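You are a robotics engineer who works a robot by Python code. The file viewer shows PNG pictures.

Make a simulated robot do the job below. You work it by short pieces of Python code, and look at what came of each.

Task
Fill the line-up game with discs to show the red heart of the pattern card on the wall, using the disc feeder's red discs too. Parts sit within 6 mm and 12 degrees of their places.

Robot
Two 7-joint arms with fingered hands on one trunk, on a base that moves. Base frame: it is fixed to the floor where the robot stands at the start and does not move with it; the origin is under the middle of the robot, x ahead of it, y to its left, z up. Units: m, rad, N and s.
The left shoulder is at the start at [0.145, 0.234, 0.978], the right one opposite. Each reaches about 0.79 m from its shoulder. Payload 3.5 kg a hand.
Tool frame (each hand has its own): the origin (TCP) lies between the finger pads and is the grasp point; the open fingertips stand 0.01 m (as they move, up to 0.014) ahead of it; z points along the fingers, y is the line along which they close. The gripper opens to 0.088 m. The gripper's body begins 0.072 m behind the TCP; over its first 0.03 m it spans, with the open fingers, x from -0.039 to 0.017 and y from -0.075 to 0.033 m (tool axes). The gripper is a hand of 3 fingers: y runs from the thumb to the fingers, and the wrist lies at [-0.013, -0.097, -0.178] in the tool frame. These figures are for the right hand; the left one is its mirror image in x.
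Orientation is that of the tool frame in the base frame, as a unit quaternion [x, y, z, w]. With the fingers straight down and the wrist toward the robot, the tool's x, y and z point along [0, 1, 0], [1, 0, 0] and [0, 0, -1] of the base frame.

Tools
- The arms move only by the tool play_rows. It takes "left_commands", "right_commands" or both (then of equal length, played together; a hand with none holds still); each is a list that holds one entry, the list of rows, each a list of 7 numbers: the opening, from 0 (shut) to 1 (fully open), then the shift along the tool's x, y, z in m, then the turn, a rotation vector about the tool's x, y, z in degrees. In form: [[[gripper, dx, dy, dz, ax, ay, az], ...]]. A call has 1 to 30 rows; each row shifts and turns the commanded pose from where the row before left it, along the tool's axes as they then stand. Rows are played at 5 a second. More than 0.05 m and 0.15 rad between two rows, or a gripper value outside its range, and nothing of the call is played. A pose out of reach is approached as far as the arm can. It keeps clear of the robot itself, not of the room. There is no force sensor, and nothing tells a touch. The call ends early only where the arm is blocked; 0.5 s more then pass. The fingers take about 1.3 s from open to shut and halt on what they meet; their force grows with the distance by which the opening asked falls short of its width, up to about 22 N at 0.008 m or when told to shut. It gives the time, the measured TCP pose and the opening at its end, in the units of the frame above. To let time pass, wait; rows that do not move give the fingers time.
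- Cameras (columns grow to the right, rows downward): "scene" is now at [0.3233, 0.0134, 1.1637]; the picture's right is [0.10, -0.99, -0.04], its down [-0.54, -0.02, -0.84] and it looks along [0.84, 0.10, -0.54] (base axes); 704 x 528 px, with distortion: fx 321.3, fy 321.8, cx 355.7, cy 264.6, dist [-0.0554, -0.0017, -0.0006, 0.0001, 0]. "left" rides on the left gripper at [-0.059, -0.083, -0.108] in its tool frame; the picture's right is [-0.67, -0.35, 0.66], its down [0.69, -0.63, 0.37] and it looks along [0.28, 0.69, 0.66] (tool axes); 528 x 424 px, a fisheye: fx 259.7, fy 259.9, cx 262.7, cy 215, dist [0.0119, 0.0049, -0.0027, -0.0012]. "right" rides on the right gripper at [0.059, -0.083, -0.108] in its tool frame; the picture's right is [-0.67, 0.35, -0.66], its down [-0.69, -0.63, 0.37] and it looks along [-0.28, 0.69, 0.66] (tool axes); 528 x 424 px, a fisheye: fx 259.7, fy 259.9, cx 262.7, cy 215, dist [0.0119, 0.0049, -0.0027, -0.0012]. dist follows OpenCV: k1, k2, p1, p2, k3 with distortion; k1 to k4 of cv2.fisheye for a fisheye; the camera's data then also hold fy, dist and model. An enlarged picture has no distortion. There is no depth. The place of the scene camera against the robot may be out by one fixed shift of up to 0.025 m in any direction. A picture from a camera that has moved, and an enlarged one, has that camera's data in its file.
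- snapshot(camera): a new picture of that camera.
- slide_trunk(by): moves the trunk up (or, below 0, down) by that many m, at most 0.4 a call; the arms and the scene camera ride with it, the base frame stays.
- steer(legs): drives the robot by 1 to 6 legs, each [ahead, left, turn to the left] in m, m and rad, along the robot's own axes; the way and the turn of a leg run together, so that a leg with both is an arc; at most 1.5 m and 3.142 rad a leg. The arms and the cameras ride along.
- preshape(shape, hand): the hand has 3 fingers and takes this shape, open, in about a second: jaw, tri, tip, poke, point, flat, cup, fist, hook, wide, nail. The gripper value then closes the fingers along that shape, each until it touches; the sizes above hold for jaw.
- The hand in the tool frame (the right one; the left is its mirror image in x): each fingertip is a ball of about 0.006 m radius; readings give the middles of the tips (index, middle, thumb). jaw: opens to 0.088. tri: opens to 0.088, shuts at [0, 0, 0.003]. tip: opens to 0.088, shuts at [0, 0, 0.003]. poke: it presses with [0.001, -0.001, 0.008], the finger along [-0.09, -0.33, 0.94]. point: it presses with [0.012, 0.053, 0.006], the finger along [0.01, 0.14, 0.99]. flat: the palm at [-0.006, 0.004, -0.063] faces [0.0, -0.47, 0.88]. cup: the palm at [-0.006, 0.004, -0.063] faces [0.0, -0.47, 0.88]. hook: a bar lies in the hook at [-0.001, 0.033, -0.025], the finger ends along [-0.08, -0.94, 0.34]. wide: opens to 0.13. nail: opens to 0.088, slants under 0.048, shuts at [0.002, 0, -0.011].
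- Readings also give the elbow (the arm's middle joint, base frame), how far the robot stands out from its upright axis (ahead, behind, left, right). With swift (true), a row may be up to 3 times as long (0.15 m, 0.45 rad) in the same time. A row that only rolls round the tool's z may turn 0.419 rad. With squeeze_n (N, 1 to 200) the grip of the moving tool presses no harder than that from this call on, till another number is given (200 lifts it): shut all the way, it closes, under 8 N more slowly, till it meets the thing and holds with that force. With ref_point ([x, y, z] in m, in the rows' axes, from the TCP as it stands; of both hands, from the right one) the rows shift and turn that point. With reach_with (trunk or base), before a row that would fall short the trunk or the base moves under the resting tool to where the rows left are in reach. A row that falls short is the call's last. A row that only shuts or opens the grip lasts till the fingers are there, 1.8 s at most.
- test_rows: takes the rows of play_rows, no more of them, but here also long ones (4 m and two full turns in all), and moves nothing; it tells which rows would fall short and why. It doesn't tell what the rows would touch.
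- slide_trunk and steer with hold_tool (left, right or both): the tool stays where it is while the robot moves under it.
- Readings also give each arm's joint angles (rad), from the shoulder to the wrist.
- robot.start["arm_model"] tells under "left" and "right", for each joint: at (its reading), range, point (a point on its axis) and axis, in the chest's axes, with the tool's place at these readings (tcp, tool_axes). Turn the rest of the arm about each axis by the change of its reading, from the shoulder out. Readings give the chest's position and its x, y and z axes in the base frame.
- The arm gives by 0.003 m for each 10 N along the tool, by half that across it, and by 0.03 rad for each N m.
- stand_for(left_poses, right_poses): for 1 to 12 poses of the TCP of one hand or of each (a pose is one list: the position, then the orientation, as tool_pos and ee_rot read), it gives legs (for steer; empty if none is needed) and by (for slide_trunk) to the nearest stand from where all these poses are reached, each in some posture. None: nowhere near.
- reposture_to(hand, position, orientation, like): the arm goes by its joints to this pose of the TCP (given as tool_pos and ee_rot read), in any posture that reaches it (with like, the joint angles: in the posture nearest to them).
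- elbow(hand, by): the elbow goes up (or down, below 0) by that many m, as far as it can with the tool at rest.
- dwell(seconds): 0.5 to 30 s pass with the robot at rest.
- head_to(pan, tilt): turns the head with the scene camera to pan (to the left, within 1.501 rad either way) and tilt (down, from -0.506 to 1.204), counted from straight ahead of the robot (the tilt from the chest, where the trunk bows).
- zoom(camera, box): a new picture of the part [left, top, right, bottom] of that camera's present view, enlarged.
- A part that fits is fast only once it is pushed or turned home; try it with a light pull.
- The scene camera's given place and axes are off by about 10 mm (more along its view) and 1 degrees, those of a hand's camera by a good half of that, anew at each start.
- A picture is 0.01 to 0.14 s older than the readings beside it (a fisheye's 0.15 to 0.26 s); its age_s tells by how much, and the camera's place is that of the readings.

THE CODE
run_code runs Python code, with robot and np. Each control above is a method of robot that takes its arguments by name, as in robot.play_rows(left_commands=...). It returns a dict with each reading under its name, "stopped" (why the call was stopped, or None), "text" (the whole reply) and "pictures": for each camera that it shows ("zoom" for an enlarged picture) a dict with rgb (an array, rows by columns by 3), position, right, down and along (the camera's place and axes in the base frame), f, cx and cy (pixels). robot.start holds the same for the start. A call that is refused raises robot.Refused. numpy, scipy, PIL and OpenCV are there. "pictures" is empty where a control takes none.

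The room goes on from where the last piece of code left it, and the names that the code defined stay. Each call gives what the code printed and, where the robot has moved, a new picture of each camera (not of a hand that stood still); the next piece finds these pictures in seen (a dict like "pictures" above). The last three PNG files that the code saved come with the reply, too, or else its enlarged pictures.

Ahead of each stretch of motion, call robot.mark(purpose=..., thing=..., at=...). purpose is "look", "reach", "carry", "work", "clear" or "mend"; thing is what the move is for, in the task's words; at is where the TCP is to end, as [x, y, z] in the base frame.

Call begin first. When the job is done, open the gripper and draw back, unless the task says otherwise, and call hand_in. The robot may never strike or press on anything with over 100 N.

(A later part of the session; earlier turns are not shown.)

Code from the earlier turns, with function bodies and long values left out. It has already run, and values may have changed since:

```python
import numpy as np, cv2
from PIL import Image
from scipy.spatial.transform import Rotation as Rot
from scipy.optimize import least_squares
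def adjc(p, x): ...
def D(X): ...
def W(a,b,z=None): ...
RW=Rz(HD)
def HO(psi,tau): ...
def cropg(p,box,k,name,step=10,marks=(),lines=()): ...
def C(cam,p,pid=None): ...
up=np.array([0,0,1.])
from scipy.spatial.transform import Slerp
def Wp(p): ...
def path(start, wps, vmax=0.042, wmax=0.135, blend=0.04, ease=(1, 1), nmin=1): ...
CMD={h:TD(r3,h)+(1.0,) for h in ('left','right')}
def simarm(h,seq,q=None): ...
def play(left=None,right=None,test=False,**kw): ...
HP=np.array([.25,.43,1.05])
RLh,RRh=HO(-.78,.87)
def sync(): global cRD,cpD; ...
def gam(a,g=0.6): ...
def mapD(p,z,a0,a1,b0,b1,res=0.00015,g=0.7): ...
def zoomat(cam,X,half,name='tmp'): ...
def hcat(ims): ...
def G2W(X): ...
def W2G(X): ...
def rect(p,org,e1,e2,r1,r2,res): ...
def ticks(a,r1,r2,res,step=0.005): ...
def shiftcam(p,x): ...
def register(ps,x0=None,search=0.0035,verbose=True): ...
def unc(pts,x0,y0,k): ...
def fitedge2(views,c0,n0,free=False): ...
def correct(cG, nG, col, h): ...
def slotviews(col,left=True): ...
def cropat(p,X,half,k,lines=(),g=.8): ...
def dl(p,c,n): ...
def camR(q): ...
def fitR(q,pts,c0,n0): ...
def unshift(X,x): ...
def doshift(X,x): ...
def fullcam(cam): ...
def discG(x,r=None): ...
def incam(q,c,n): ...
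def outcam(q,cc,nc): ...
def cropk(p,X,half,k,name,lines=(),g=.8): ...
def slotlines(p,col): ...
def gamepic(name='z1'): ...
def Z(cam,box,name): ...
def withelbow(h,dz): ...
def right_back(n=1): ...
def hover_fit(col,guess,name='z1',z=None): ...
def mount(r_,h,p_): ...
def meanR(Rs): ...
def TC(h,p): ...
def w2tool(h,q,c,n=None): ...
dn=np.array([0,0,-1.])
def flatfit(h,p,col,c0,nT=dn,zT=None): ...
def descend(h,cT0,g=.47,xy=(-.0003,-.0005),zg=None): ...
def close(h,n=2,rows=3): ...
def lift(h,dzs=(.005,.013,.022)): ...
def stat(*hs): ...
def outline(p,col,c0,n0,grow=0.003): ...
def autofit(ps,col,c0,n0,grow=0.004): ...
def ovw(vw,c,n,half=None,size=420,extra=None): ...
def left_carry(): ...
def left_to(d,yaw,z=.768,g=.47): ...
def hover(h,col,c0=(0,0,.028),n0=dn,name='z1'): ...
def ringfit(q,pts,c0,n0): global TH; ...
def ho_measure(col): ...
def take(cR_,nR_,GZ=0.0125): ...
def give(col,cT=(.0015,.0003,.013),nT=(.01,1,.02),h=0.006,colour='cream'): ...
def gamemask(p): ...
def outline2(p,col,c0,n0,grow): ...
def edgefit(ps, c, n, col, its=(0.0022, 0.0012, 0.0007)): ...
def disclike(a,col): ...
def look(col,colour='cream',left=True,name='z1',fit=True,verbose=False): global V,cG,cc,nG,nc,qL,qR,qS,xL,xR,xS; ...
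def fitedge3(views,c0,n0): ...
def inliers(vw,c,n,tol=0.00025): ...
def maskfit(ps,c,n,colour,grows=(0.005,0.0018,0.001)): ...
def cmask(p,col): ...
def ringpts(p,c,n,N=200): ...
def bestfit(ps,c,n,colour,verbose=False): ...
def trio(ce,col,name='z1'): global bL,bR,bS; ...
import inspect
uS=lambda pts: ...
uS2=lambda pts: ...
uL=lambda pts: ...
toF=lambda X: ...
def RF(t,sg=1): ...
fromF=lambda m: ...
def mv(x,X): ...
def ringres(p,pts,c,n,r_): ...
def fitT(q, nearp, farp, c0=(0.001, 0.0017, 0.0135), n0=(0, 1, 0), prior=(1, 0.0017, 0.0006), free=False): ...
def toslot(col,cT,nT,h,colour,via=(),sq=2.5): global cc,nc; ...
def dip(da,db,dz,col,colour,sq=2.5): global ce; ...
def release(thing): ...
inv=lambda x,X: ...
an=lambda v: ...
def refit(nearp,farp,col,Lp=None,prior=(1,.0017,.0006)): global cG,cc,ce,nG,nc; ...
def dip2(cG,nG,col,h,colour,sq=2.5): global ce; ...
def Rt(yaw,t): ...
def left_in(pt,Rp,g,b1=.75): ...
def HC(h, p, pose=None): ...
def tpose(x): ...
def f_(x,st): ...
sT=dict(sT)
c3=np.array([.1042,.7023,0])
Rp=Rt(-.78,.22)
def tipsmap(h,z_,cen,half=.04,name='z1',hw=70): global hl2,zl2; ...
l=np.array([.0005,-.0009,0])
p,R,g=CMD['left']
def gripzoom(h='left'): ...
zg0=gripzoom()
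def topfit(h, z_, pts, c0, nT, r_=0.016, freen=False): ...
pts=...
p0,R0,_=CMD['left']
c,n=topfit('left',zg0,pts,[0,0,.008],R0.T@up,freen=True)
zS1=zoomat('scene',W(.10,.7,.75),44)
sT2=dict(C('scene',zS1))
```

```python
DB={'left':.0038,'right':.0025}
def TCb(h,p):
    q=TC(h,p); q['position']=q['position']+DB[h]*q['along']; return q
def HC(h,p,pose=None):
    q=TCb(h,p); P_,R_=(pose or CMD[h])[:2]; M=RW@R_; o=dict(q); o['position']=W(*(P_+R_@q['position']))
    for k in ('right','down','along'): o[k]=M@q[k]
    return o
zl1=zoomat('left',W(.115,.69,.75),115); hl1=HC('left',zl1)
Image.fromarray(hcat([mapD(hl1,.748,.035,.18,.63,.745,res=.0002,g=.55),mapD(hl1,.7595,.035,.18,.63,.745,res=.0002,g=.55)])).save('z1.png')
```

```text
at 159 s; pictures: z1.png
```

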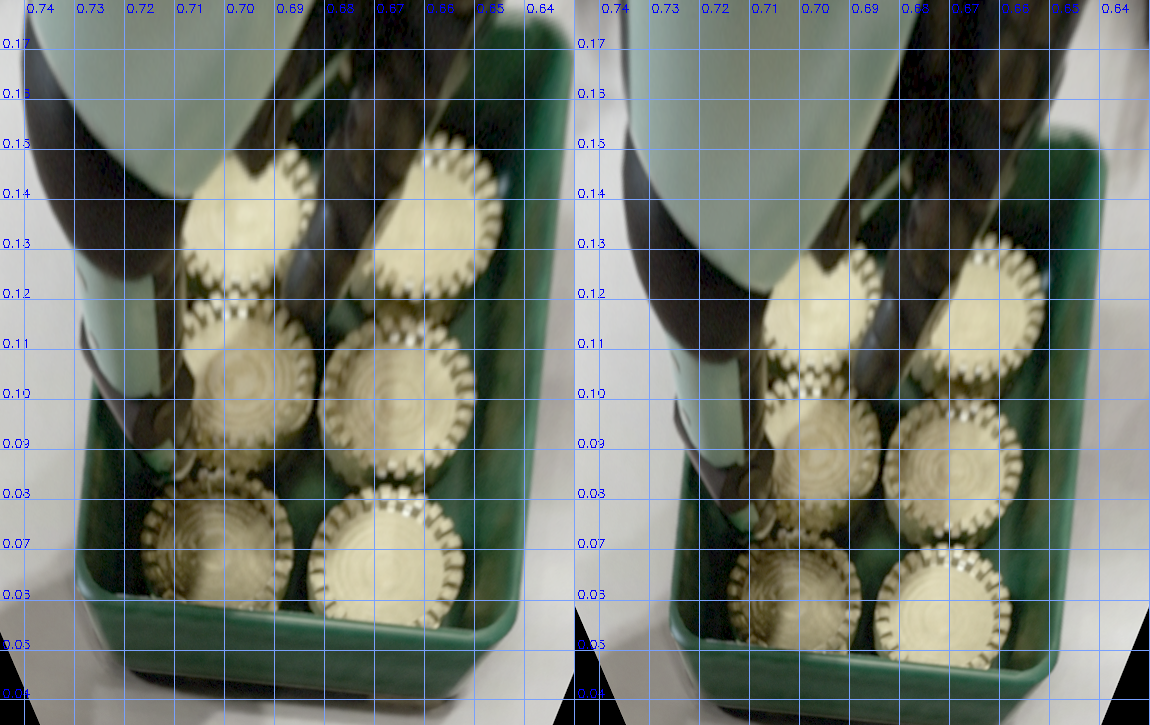

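```python
DB={'left':-.0036,'right':-.0025}
hl1=HC('left',zl1)
Image.fromarray(hcat([mapD(hl1,.748,.035,.18,.63,.745,res=.0002,g=.55),mapD(hl1,.7595,.035,.18,.63,.745,res=.0002,g=.55)])).save('z1.png')
```

```text
at 159 s; pictures: z1.png
```

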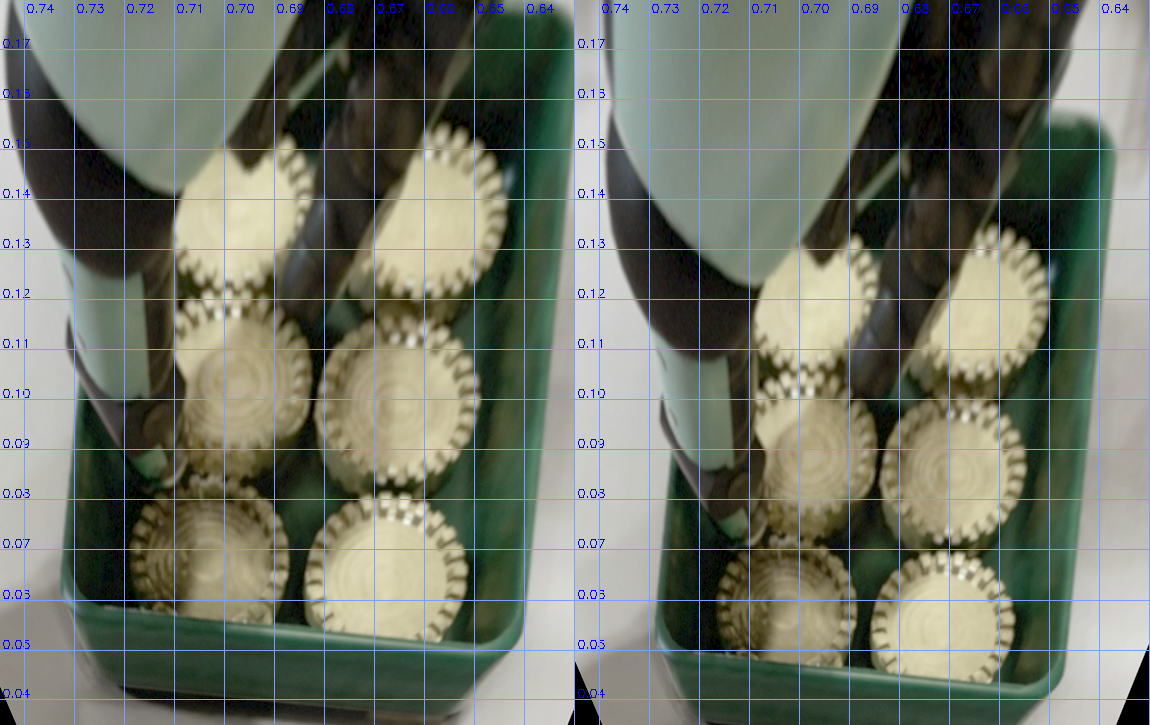

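```python
def seat(h,dxy,rise,R1,top,ball=(0,0,.003),sq=1.5,fr=(0,.25,.72,1,1,1)):
    # lift the edge-held disc, take it over a rest and press it deeper between the tips
    p,R,_=CMD[h]; b=np.array(ball); B0=p+R@b; sl=Slerp([0,1],Rot.from_matrix([R,R1])); seq=[]
    for f_,z_ in zip(fr,(.45*top,.9*top,top,top-.001,rise+.005,rise)):
        Rk=sl(min(1,f_*1.1)).as_matrix(); seq.append((B0+np.array([dxy[0]*f_,dxy[1]*f_,z_])-Rk@b,Rk,0))
    play(**{h:seq},squeeze_n=sq)
robot.mark(purpose="work", thing="cream disc, seated deeper in the fingers on the tray's corner", at=Wp((.1577,.7118,.766)))
seat('left',(.0527,.0135),.0128,Rt(-.85,-.05),.025)
zg1=gripzoom(); Image.fromarray(cropg(dict(rgb=gam(zg1['rgb'],.55)),(0,0,528,528),2,None)).save('z1.png')
Image.fromarray(gam(zoomat('scene',W(.14,.7,.76),44)['rgb'],.6)).save('z2.png')
```

```text
left t=160.6 [0.1584 0.7123 0.7674] err [ 0.2 -0.3  1.7] open 0.0307 tips [0.0, 0.021, 0.0028] [-0.0009, -0.0207, 0.0015] q [ 0.06  1.05 -0.46  1.86  1.46 -0.84 -0.23]
at 161 s; pictures: scene, left, z1.png, z2.png
```

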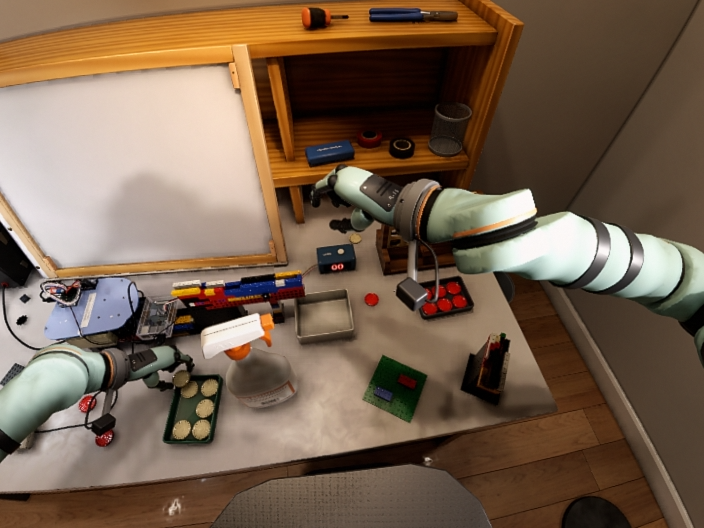

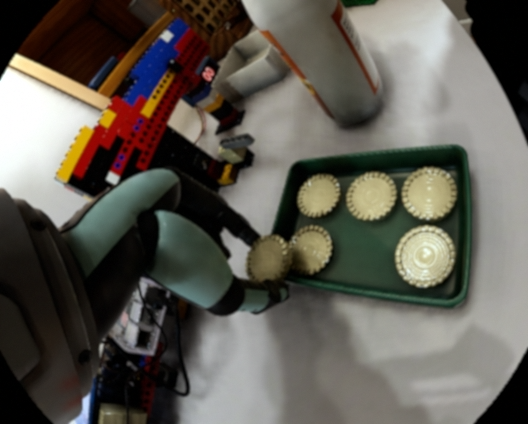

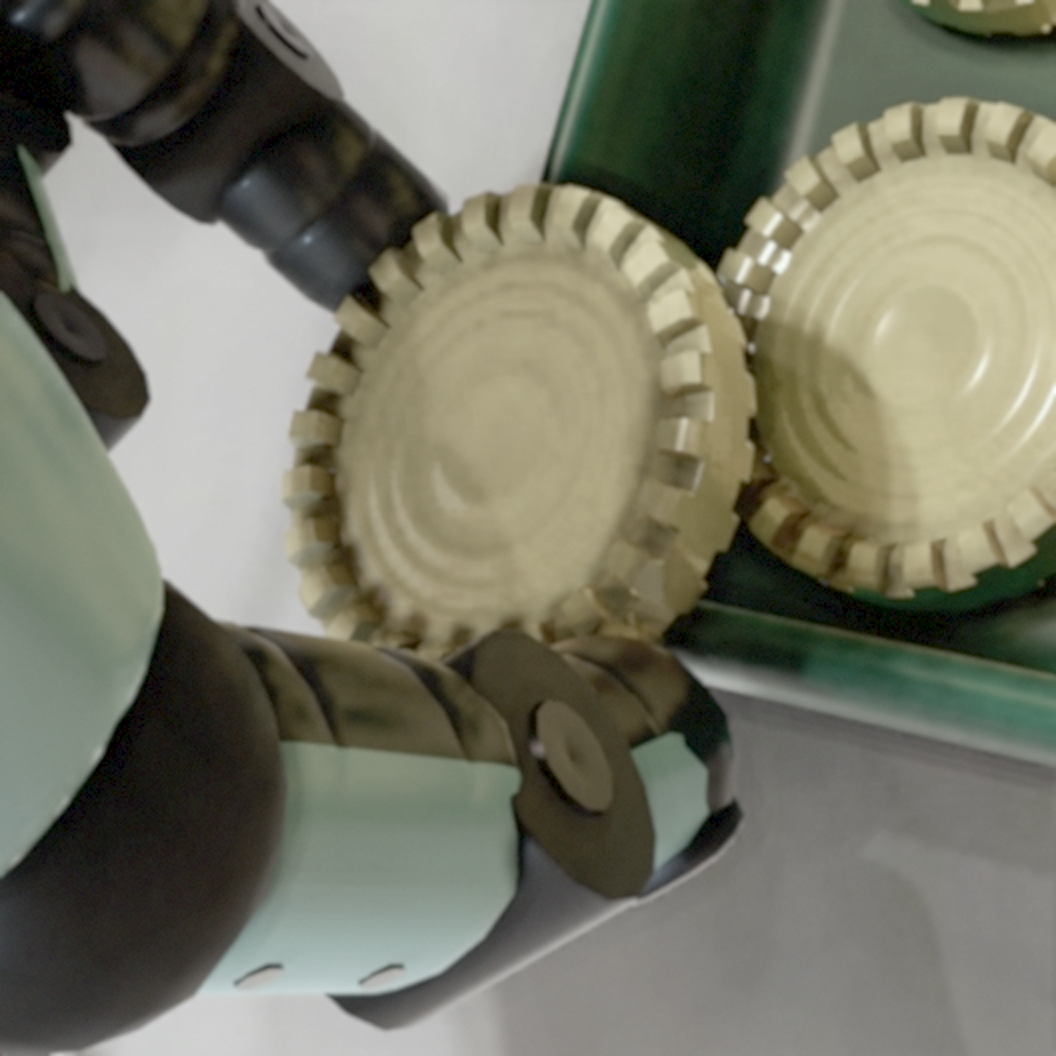

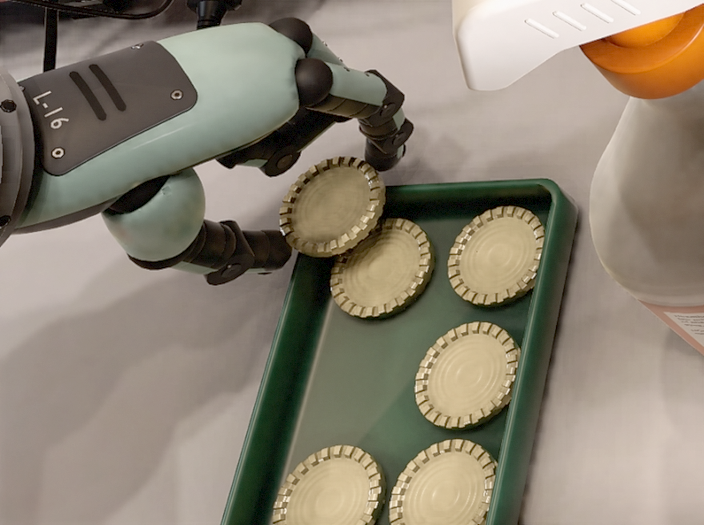

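```python
def topfit(h,z_,pts,c0=(0,0,.005),nT=dn,y0=0.,r_=.0159,sn=.2):
    q=TCb(h,z_); nT=np.array(nT,float); u=np.cross(nT,[1,.1,.2]); u/=np.linalg.norm(u); v=np.cross(nT,u)
    def un(x): n=nT+x[3]*u+x[4]*v; return x[:3],n/np.linalg.norm(n)
    so=least_squares(lambda x:np.concatenate([ringres(q,pts,un(x)[0]+un(x)[1]*.0029,un(x)[1],x[5]),x[3:5]/sn,[(x[1]-y0)/.0003,(x[5]-r_)/.0002]]),list(c0)+[0,0,r_],x_scale=[1e-3]*3+[.05]*2+[1e-3],loss='soft_l1')
    c,n=un(so.x); print('disc in tool',np.round(c*1e3,2),np.round(n,3),'r %.2f rms %.2f'%(so.x[5]*1e3,np.sqrt((so.fun**2).mean()))); return c,n
c_,n_=topfit('left',zg0,pts,nT=Rp.T@up,sn=.01)
pts1=unc([(285,490),(290,425),(310,365),(338,305),(372,265),(415,228),(465,198),(520,186),(575,187),(620,203),(660,235),(690,280),(708,355),(712,410),(700,490),(680,550),(285,545),(300,595),(325,630)],0,0,2)
c,n=topfit('left',zg1,pts1)
Image.fromarray(ovw([(TCb('left',zg1),pts1)],c,n,size=600)[0]).save('z1.png')
```

```text
disc in tool [-1.41 -0.06  7.54] [ 0.198 -0.009 -0.98 ] r 16.10 rms 1.51
disc in tool [-3.09 -0.    4.13] [-0.064 -0.036 -0.997] r 15.90 rms 0.90
at 161 s; pictures: z1.png
```

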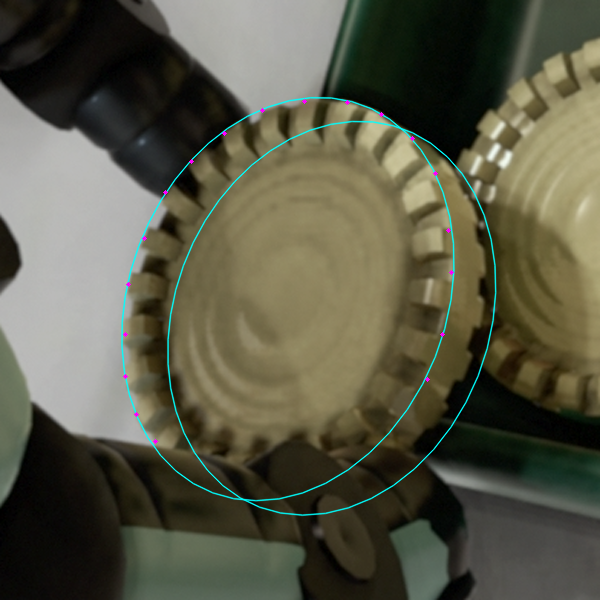

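```python
p,R,_=CMD['left']
robot.mark(purpose="carry", thing="cream disc to the right hand", at=Wp(HP))
play(left=[(p+np.array([0,0,dz]),R,0) for dz in (.005,.016,.03,.04)],squeeze_n=1.5)
zg2=gripzoom(); q=TCb('left',zg2)
Image.fromarray(cropg(dict(rgb=gam(zg2['rgb'],.55)),(0,0,528,528),2,None,lines=dl(q,c,n))).save('z1.png')
```

```text
left t=161.8 [0.1583 0.7136 0.8069] err [0.1 1.  1.2] open 0.0304 tips [0.0, 0.021, 0.0028] [-0.0009, -0.0207, 0.0015] q [ 0.06  1.14 -0.42  1.97  1.48 -0.88 -0.12]
at 162 s; pictures: scene, left, z1.png
```

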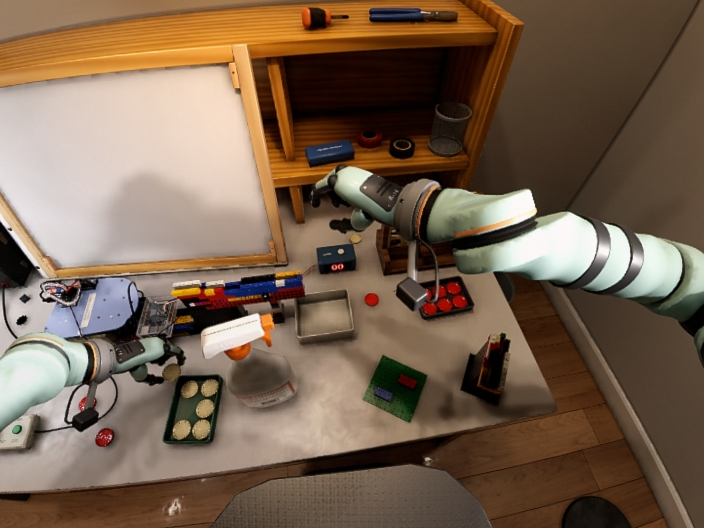

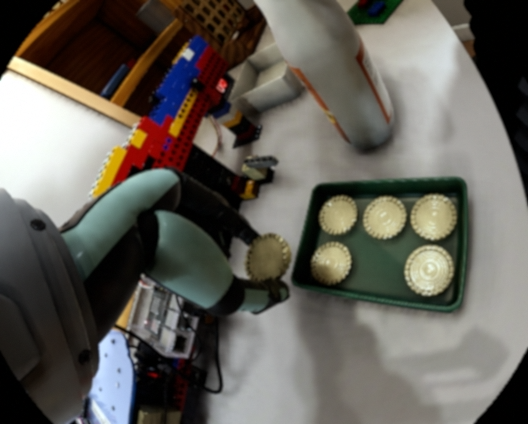

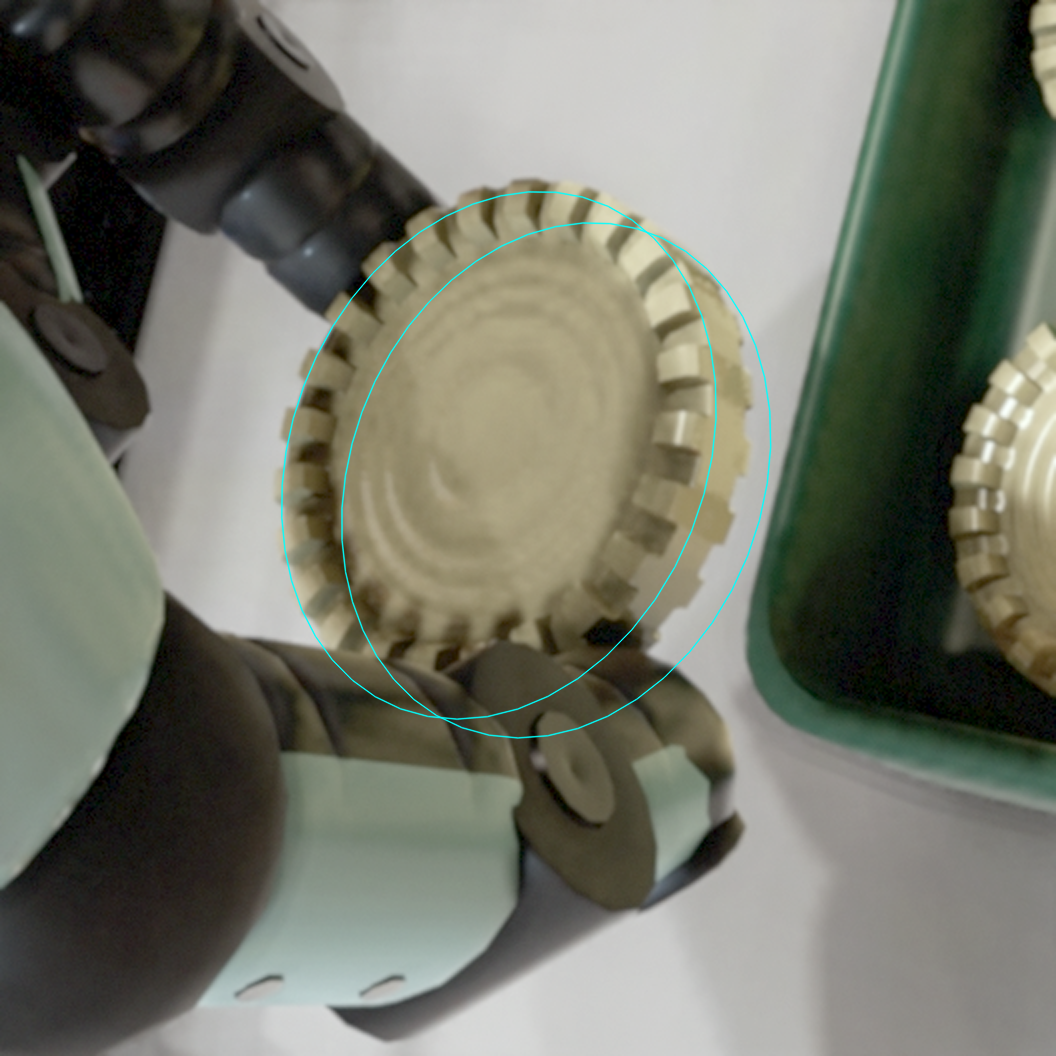

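```python
pts2=unc([(277,485),(283,420),(303,358),(330,300),(364,262),(408,220),(460,192),(515,180),(570,181),(615,196),(655,228),(688,275),(704,350),(709,405),(698,485),(672,545),(279,540),(296,595),(322,635)],0,0,2)
c2,n2=topfit('left',zg2,pts2)
def warpto(a,b):
    Ka=np.array([[a['f'],0,a['cx']],[0,a['f'],a['cy']],[0,0,1]]); Kb=np.array([[b['f'],0,b['cx']],[0,b['f'],b['cy']],[0,0,1]])
    H=Kb@camR(b).T@camR(a)@np.linalg.inv(Ka); return cv2.warpPerspective(a['rgb'],H,b['rgb'].shape[1::-1])
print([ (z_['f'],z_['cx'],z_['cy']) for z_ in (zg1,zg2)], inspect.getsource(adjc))
A=warpto(TCb('left',zg1),TCb('left',zg2)); B=zg2['rgb']
g1_,g2_=[gam(x_,.55).mean(2).astype(np.uint8) for x_ in (A,B)]
Image.fromarray(cv2.resize(np.stack([g1_,g2_,g2_],-1),None,fx=2,fy=2,interpolation=cv2.INTER_CUBIC)).save('z1.png')
```

```text
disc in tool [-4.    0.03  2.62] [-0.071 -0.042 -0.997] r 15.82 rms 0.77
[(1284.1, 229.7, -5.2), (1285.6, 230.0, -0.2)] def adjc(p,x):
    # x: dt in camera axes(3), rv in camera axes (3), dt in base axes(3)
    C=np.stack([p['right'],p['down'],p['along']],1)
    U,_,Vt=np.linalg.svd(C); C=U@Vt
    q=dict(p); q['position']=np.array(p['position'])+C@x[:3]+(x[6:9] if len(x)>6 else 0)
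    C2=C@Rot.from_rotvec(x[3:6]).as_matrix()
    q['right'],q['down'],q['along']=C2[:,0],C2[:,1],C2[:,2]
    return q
at 162 s; pictures: z1.png
```

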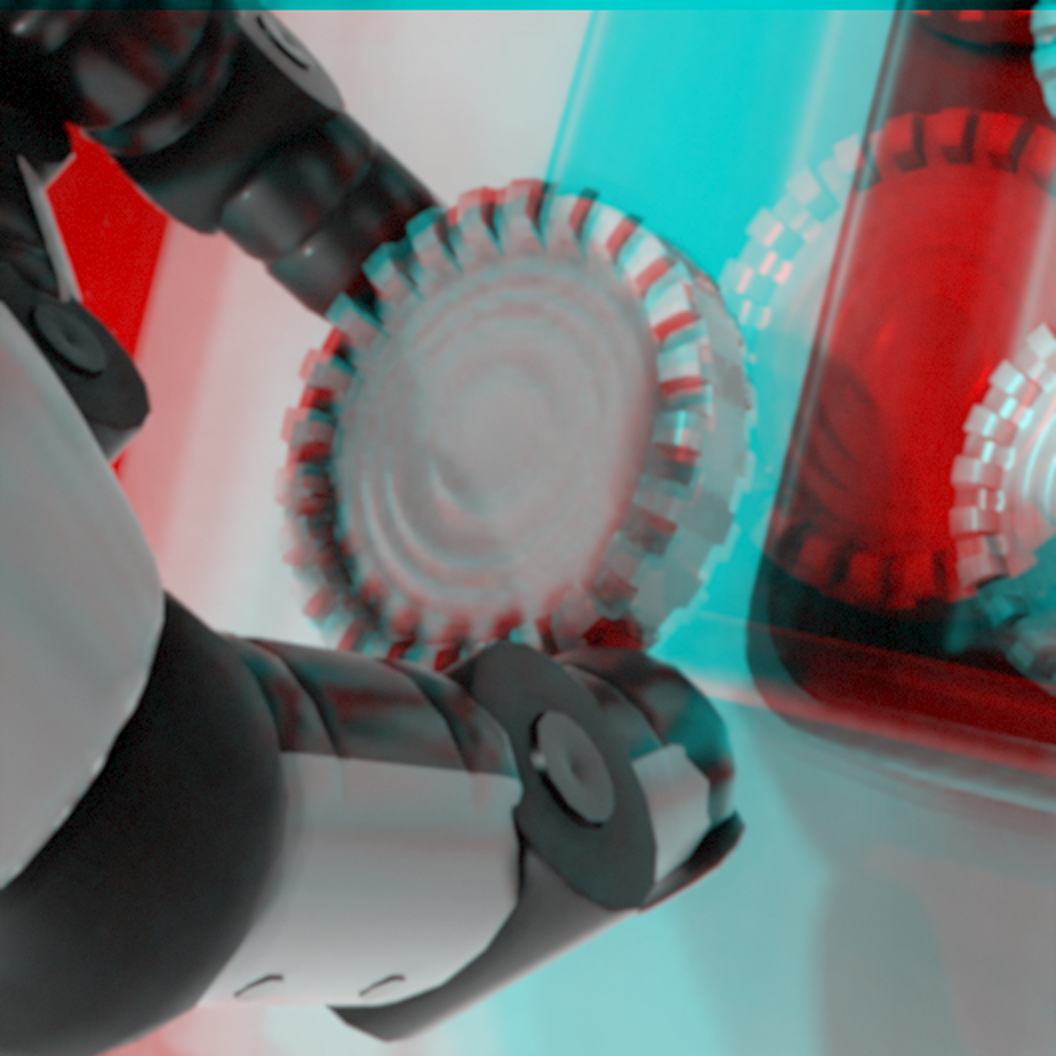

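```python
p,R,_=CMD['left']
play(left=path(CMD['left'],[(p+np.array([.008,0,.06]),Rt(-.8,-.05),0)],vmax=.03),squeeze_n=1.5)
def diffpic(h,za,zb,name='z1',k=2):
    A=warpto(TCb(h,za),TCb(h,zb)); g1_,g2_=[gam(x_,.55).mean(2).astype(np.uint8) for x_ in (A,zb['rgb'])]
    Image.fromarray(cv2.resize(np.stack([g1_,g2_,g2_],-1),None,fx=k,fy=k,interpolation=cv2.INTER_CUBIC)).save(name+'.png')
zg3=gripzoom(); diffpic('left',zg2,zg3)
```

```text
left t=163.0 [0.1676 0.7163 0.8664] err [1.4 3.7 0.7] open 0.0278 tips [0.0001, 0.021, 0.0041] [0.001, -0.0211, 0.0032] q [ 0.08  1.26 -0.33  2.08  1.55 -0.95  0.06]
at 163 s; pictures: scene, left, z1.png
```

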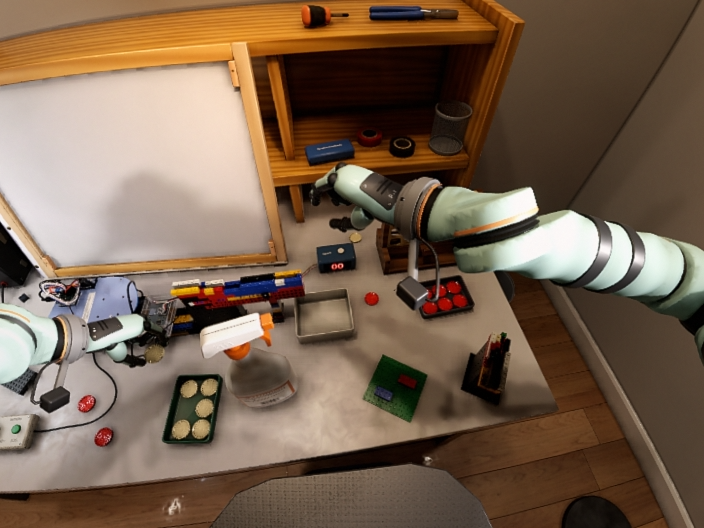

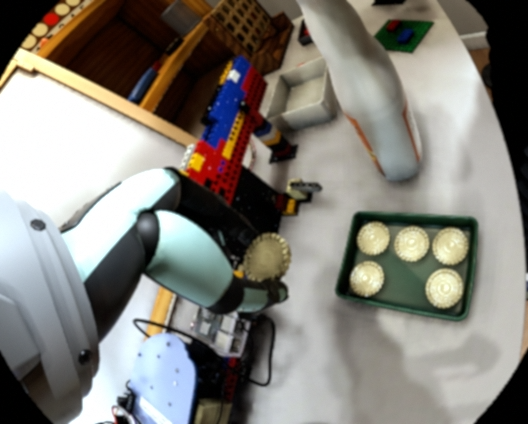

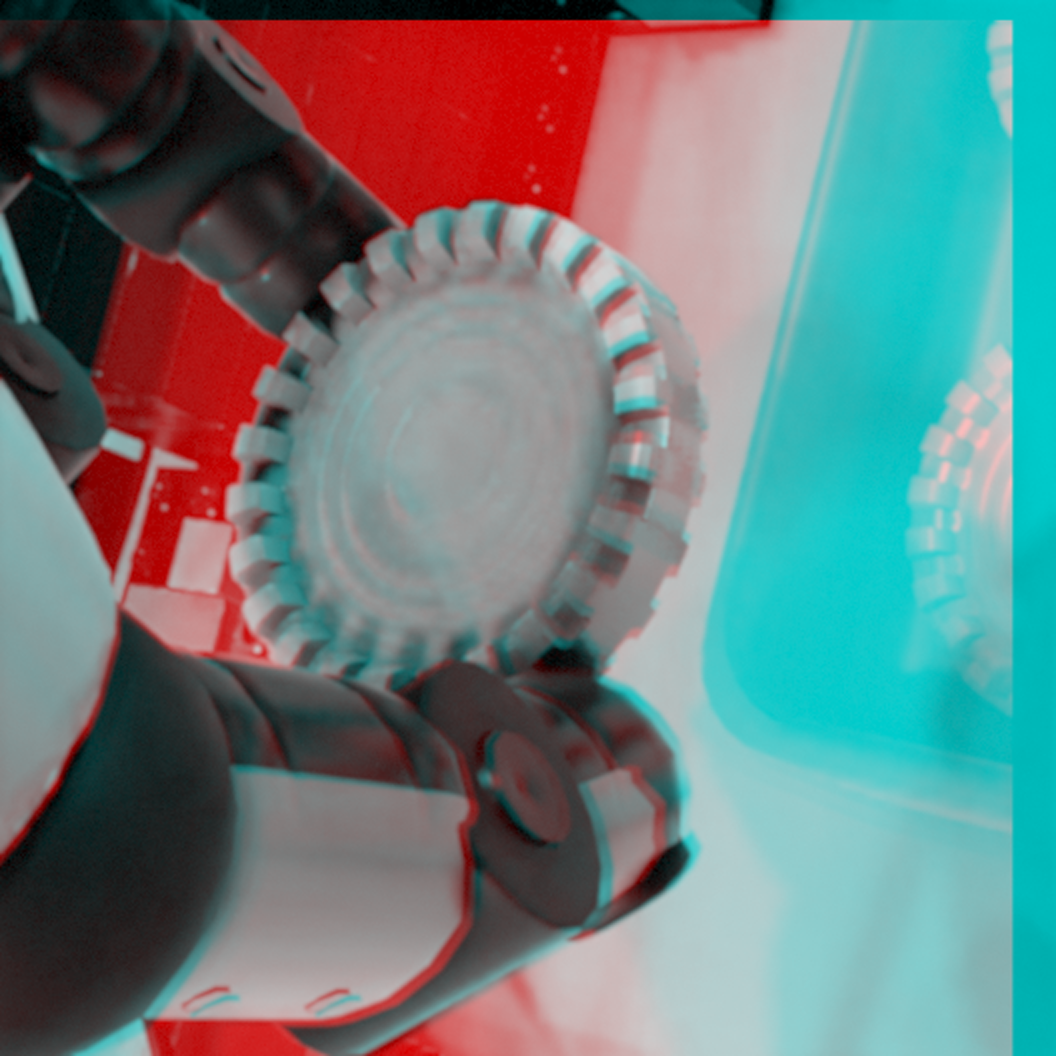

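```python
def left_carry2():
    p=CMD['left'][0]
    return path(CMD['left'],[((.20,max(p[1],.70),.96),Rt(-.6,-.1),0),((.25,.68,1.06),HO(-.5,.3)[0],0),(HP,RLh,0)],vmax=0.04)
sync(); seq=left_carry2(); simarm('left',seq); play(left=seq,squeeze_n=1.5)
def ho_measure(col,c0=(-.002,0.001,.005)):
    c0=np.array(c0); Xd=W(*(HP+RLh@c0))
    pL=zoomat('left',Xd,55); pS=zoomat('scene',Xd,44); pR=zoomat('right',Xd,50)
    pr_,Rr_,_=CMD['right']; pl_,Rl_,_=CMD['left']
    cL,nL,e1,v1=autofit([TC('left',pL)],col,c0,dn)
    a=(Rr_.T@(pl_+Rl_@cL-pr_),Rr_.T@Rl_@nL)
    cS,nS,e2,v2=autofit([C('scene',pS)],col,Xd,RW@Rl_@nL,0.005); b=(Rr_.T@(D(cS)-pr_),Rr_.T@RW.T@nS)
    cR,nR,e3,v3=autofit([TC('right',pR)],col,a[0],a[1],0.005)
    f=lambda c,n,e:'%s %s %.1f'%(np.round(c*1e3,1),np.round(n,3),e)
    print('L tool',f(cL,nL,e1),'\nright frame: L',f(*a,e1),'\n S',f(*b,e2),'\n R',f(cR,nR,e3))
    Image.fromarray(hcat(ovw(v1,cL,nL)+ovw(v2,cS,nS)+ovw(v3,cR,nR))).save('z1.png'); return a,b,(cR,nR),(v1,v2,v3)
a,b,r_,vv=ho_measure('cream',(-.0035,.002,.005))
```

```text
left 14 rows; bottle 0.103 margin 0.37 err 0.0002 |q6| 0.95 dq 0.13 [ 0.97  0.72 -0.64  1.64  2.12 -1.27  0.72] elbow [0.09 0.8  1.08]
left t=166.2 [0.2519 0.4279 1.0509] err [ 1.9 -2.1  0.9] open 0.0 tips [-0.0009, 0.003, 0.0026] [-0.0002, -0.0063, 0.0026] q [ 0.98  0.72 -0.64  1.63  2.12 -1.26  0.71]
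Traceback (most recent call last):
  File "code156", line 16, in <module>
    a,b,r_,vv=ho_measure('cream',(-.0035,.002,.005))
              ~~~~~~~~~~^^^^^^^^^^^^^^^^^^^^^^^^^^^^
  File "code156", line 9, in ho_measure
    cL,nL,e1,v1=autofit([TC('left',pL)],col,c0,dn)
                ~~~~~~~^^^^^^^^^^^^^^^^^^^^^^^^^^^
  File "code80", line 17, in autofit
    vw=[(p,outline(p,col,c,n,g)) for p in ps]; c,n,_,_,e=fitedge2(vw,c,n)
           ~~~~~~~^^^^^^^^^^^^^
  File "code80", line 10, in outline
    n,lab,st,ce_=cv2.connectedComponentsWithStats(m); big=st[1:,4].max()
                                                          ~~~~~~~~~~~~^^
ValueError: zero-size array to reduction operation maximum which has no identity
at 168 s; pictures: scene, left, 522_zoom.png, 524_zoom.png, 526_zoom.png
```

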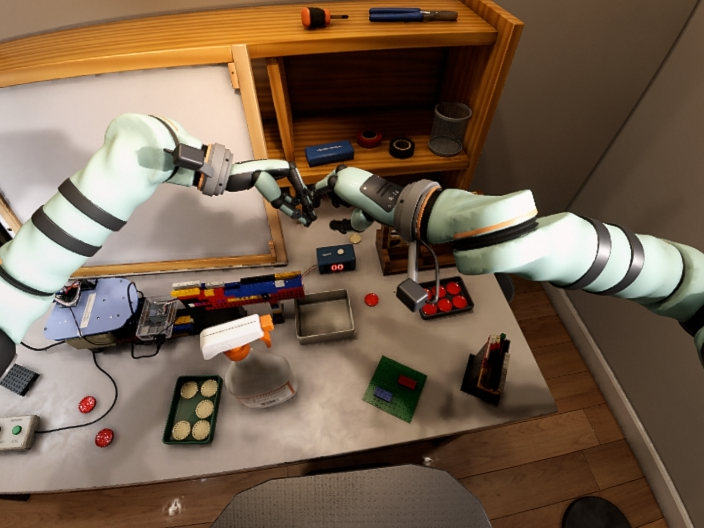

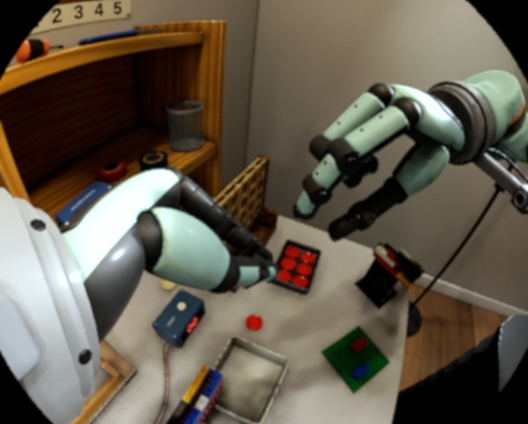

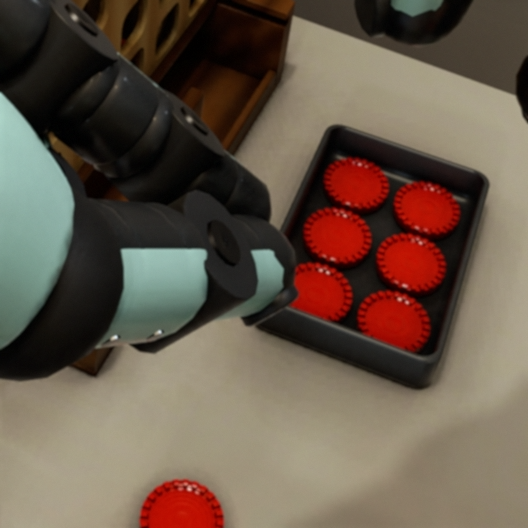

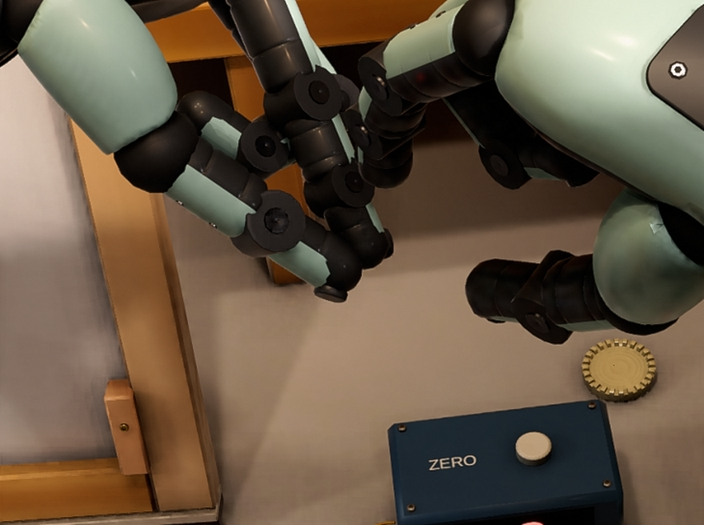

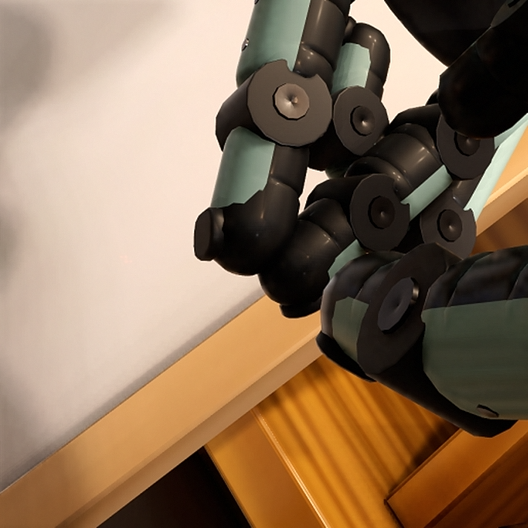

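```python
A=Z('scene',[0,230,235,406],'tmp'); B=Z('scene',[150,230,385,406],'tmp'); Cc=Z('scene',[0,330,264,528],'tmp')
for nm,x_ in (('z1',A),('z2',B),('z3',Cc)): Image.fromarray(cv2.resize(gam(x_['rgb'],.65),None,fx=1.7,fy=1.7,interpolation=cv2.INTER_CUBIC)).save(nm+'.png')
```

```text
at 170 s; pictures: z1.png, z2.png, z3.png
```

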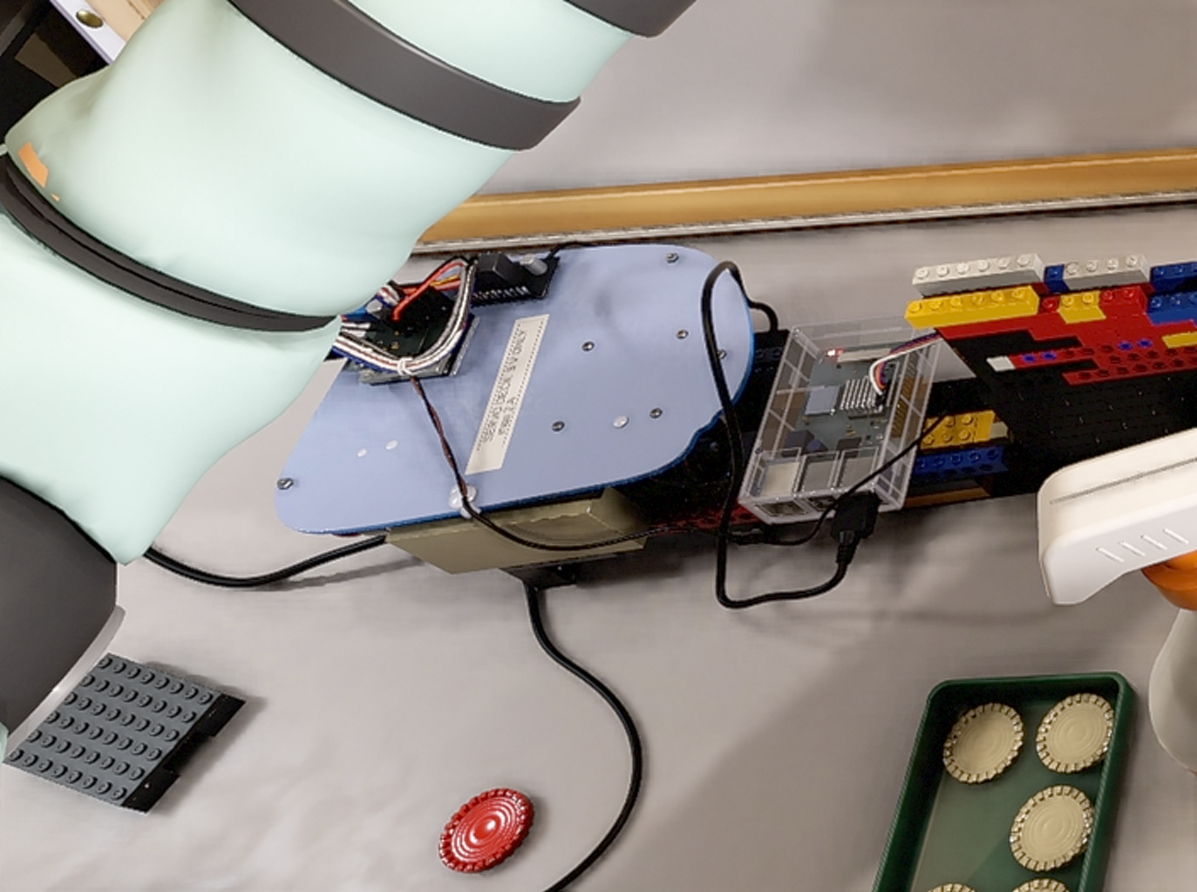

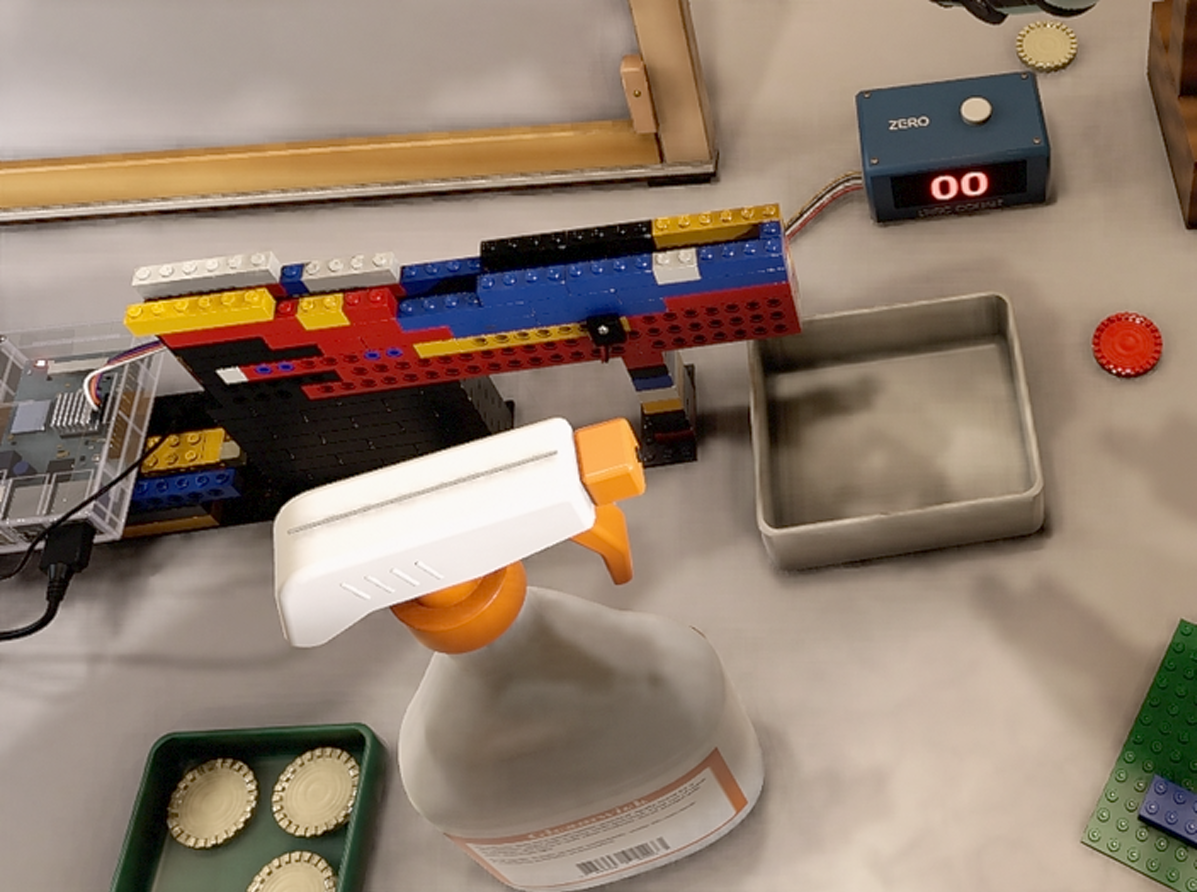

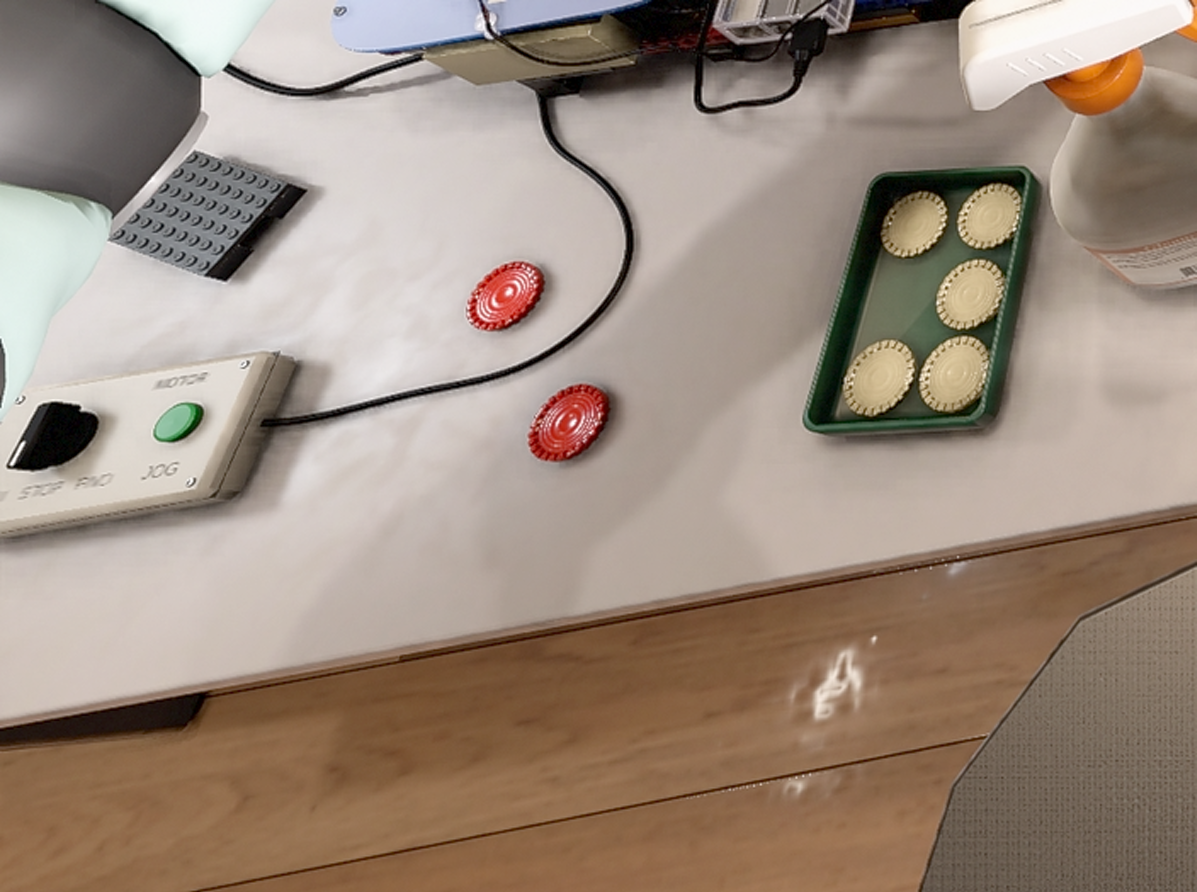

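```python
sr=robot.snapshot(camera='right'); sl_=robot.snapshot(camera='left'); ss=robot.snapshot(camera='scene'); print(ss['text'][:200])
Image.fromarray(cv2.resize(gam(sr['pictures']['right']['rgb'],.8),None,fx=2,fy=2,interpolation=cv2.INTER_CUBIC)).save('z1.png')
A=Z('right',[0,130,170,300],'tmp'); B=Z('right',[0,254,170,424],'tmp')
Image.fromarray(hcat([cv2.resize(gam(x_['rgb'],.7),None,fx=1.45,fy=1.45,interpolation=cv2.INTER_CUBIC) for x_ in (A,B)])).save('z2.png')
Image.fromarray(cv2.resize(gam(ss['pictures']['scene']['rgb'],.7),None,fx=2,fy=2,interpolation=cv2.INTER_CUBIC)).save('z3.png')
```

```text
taken
at 173 s; pictures: z1.png, z2.png, z3.png
```

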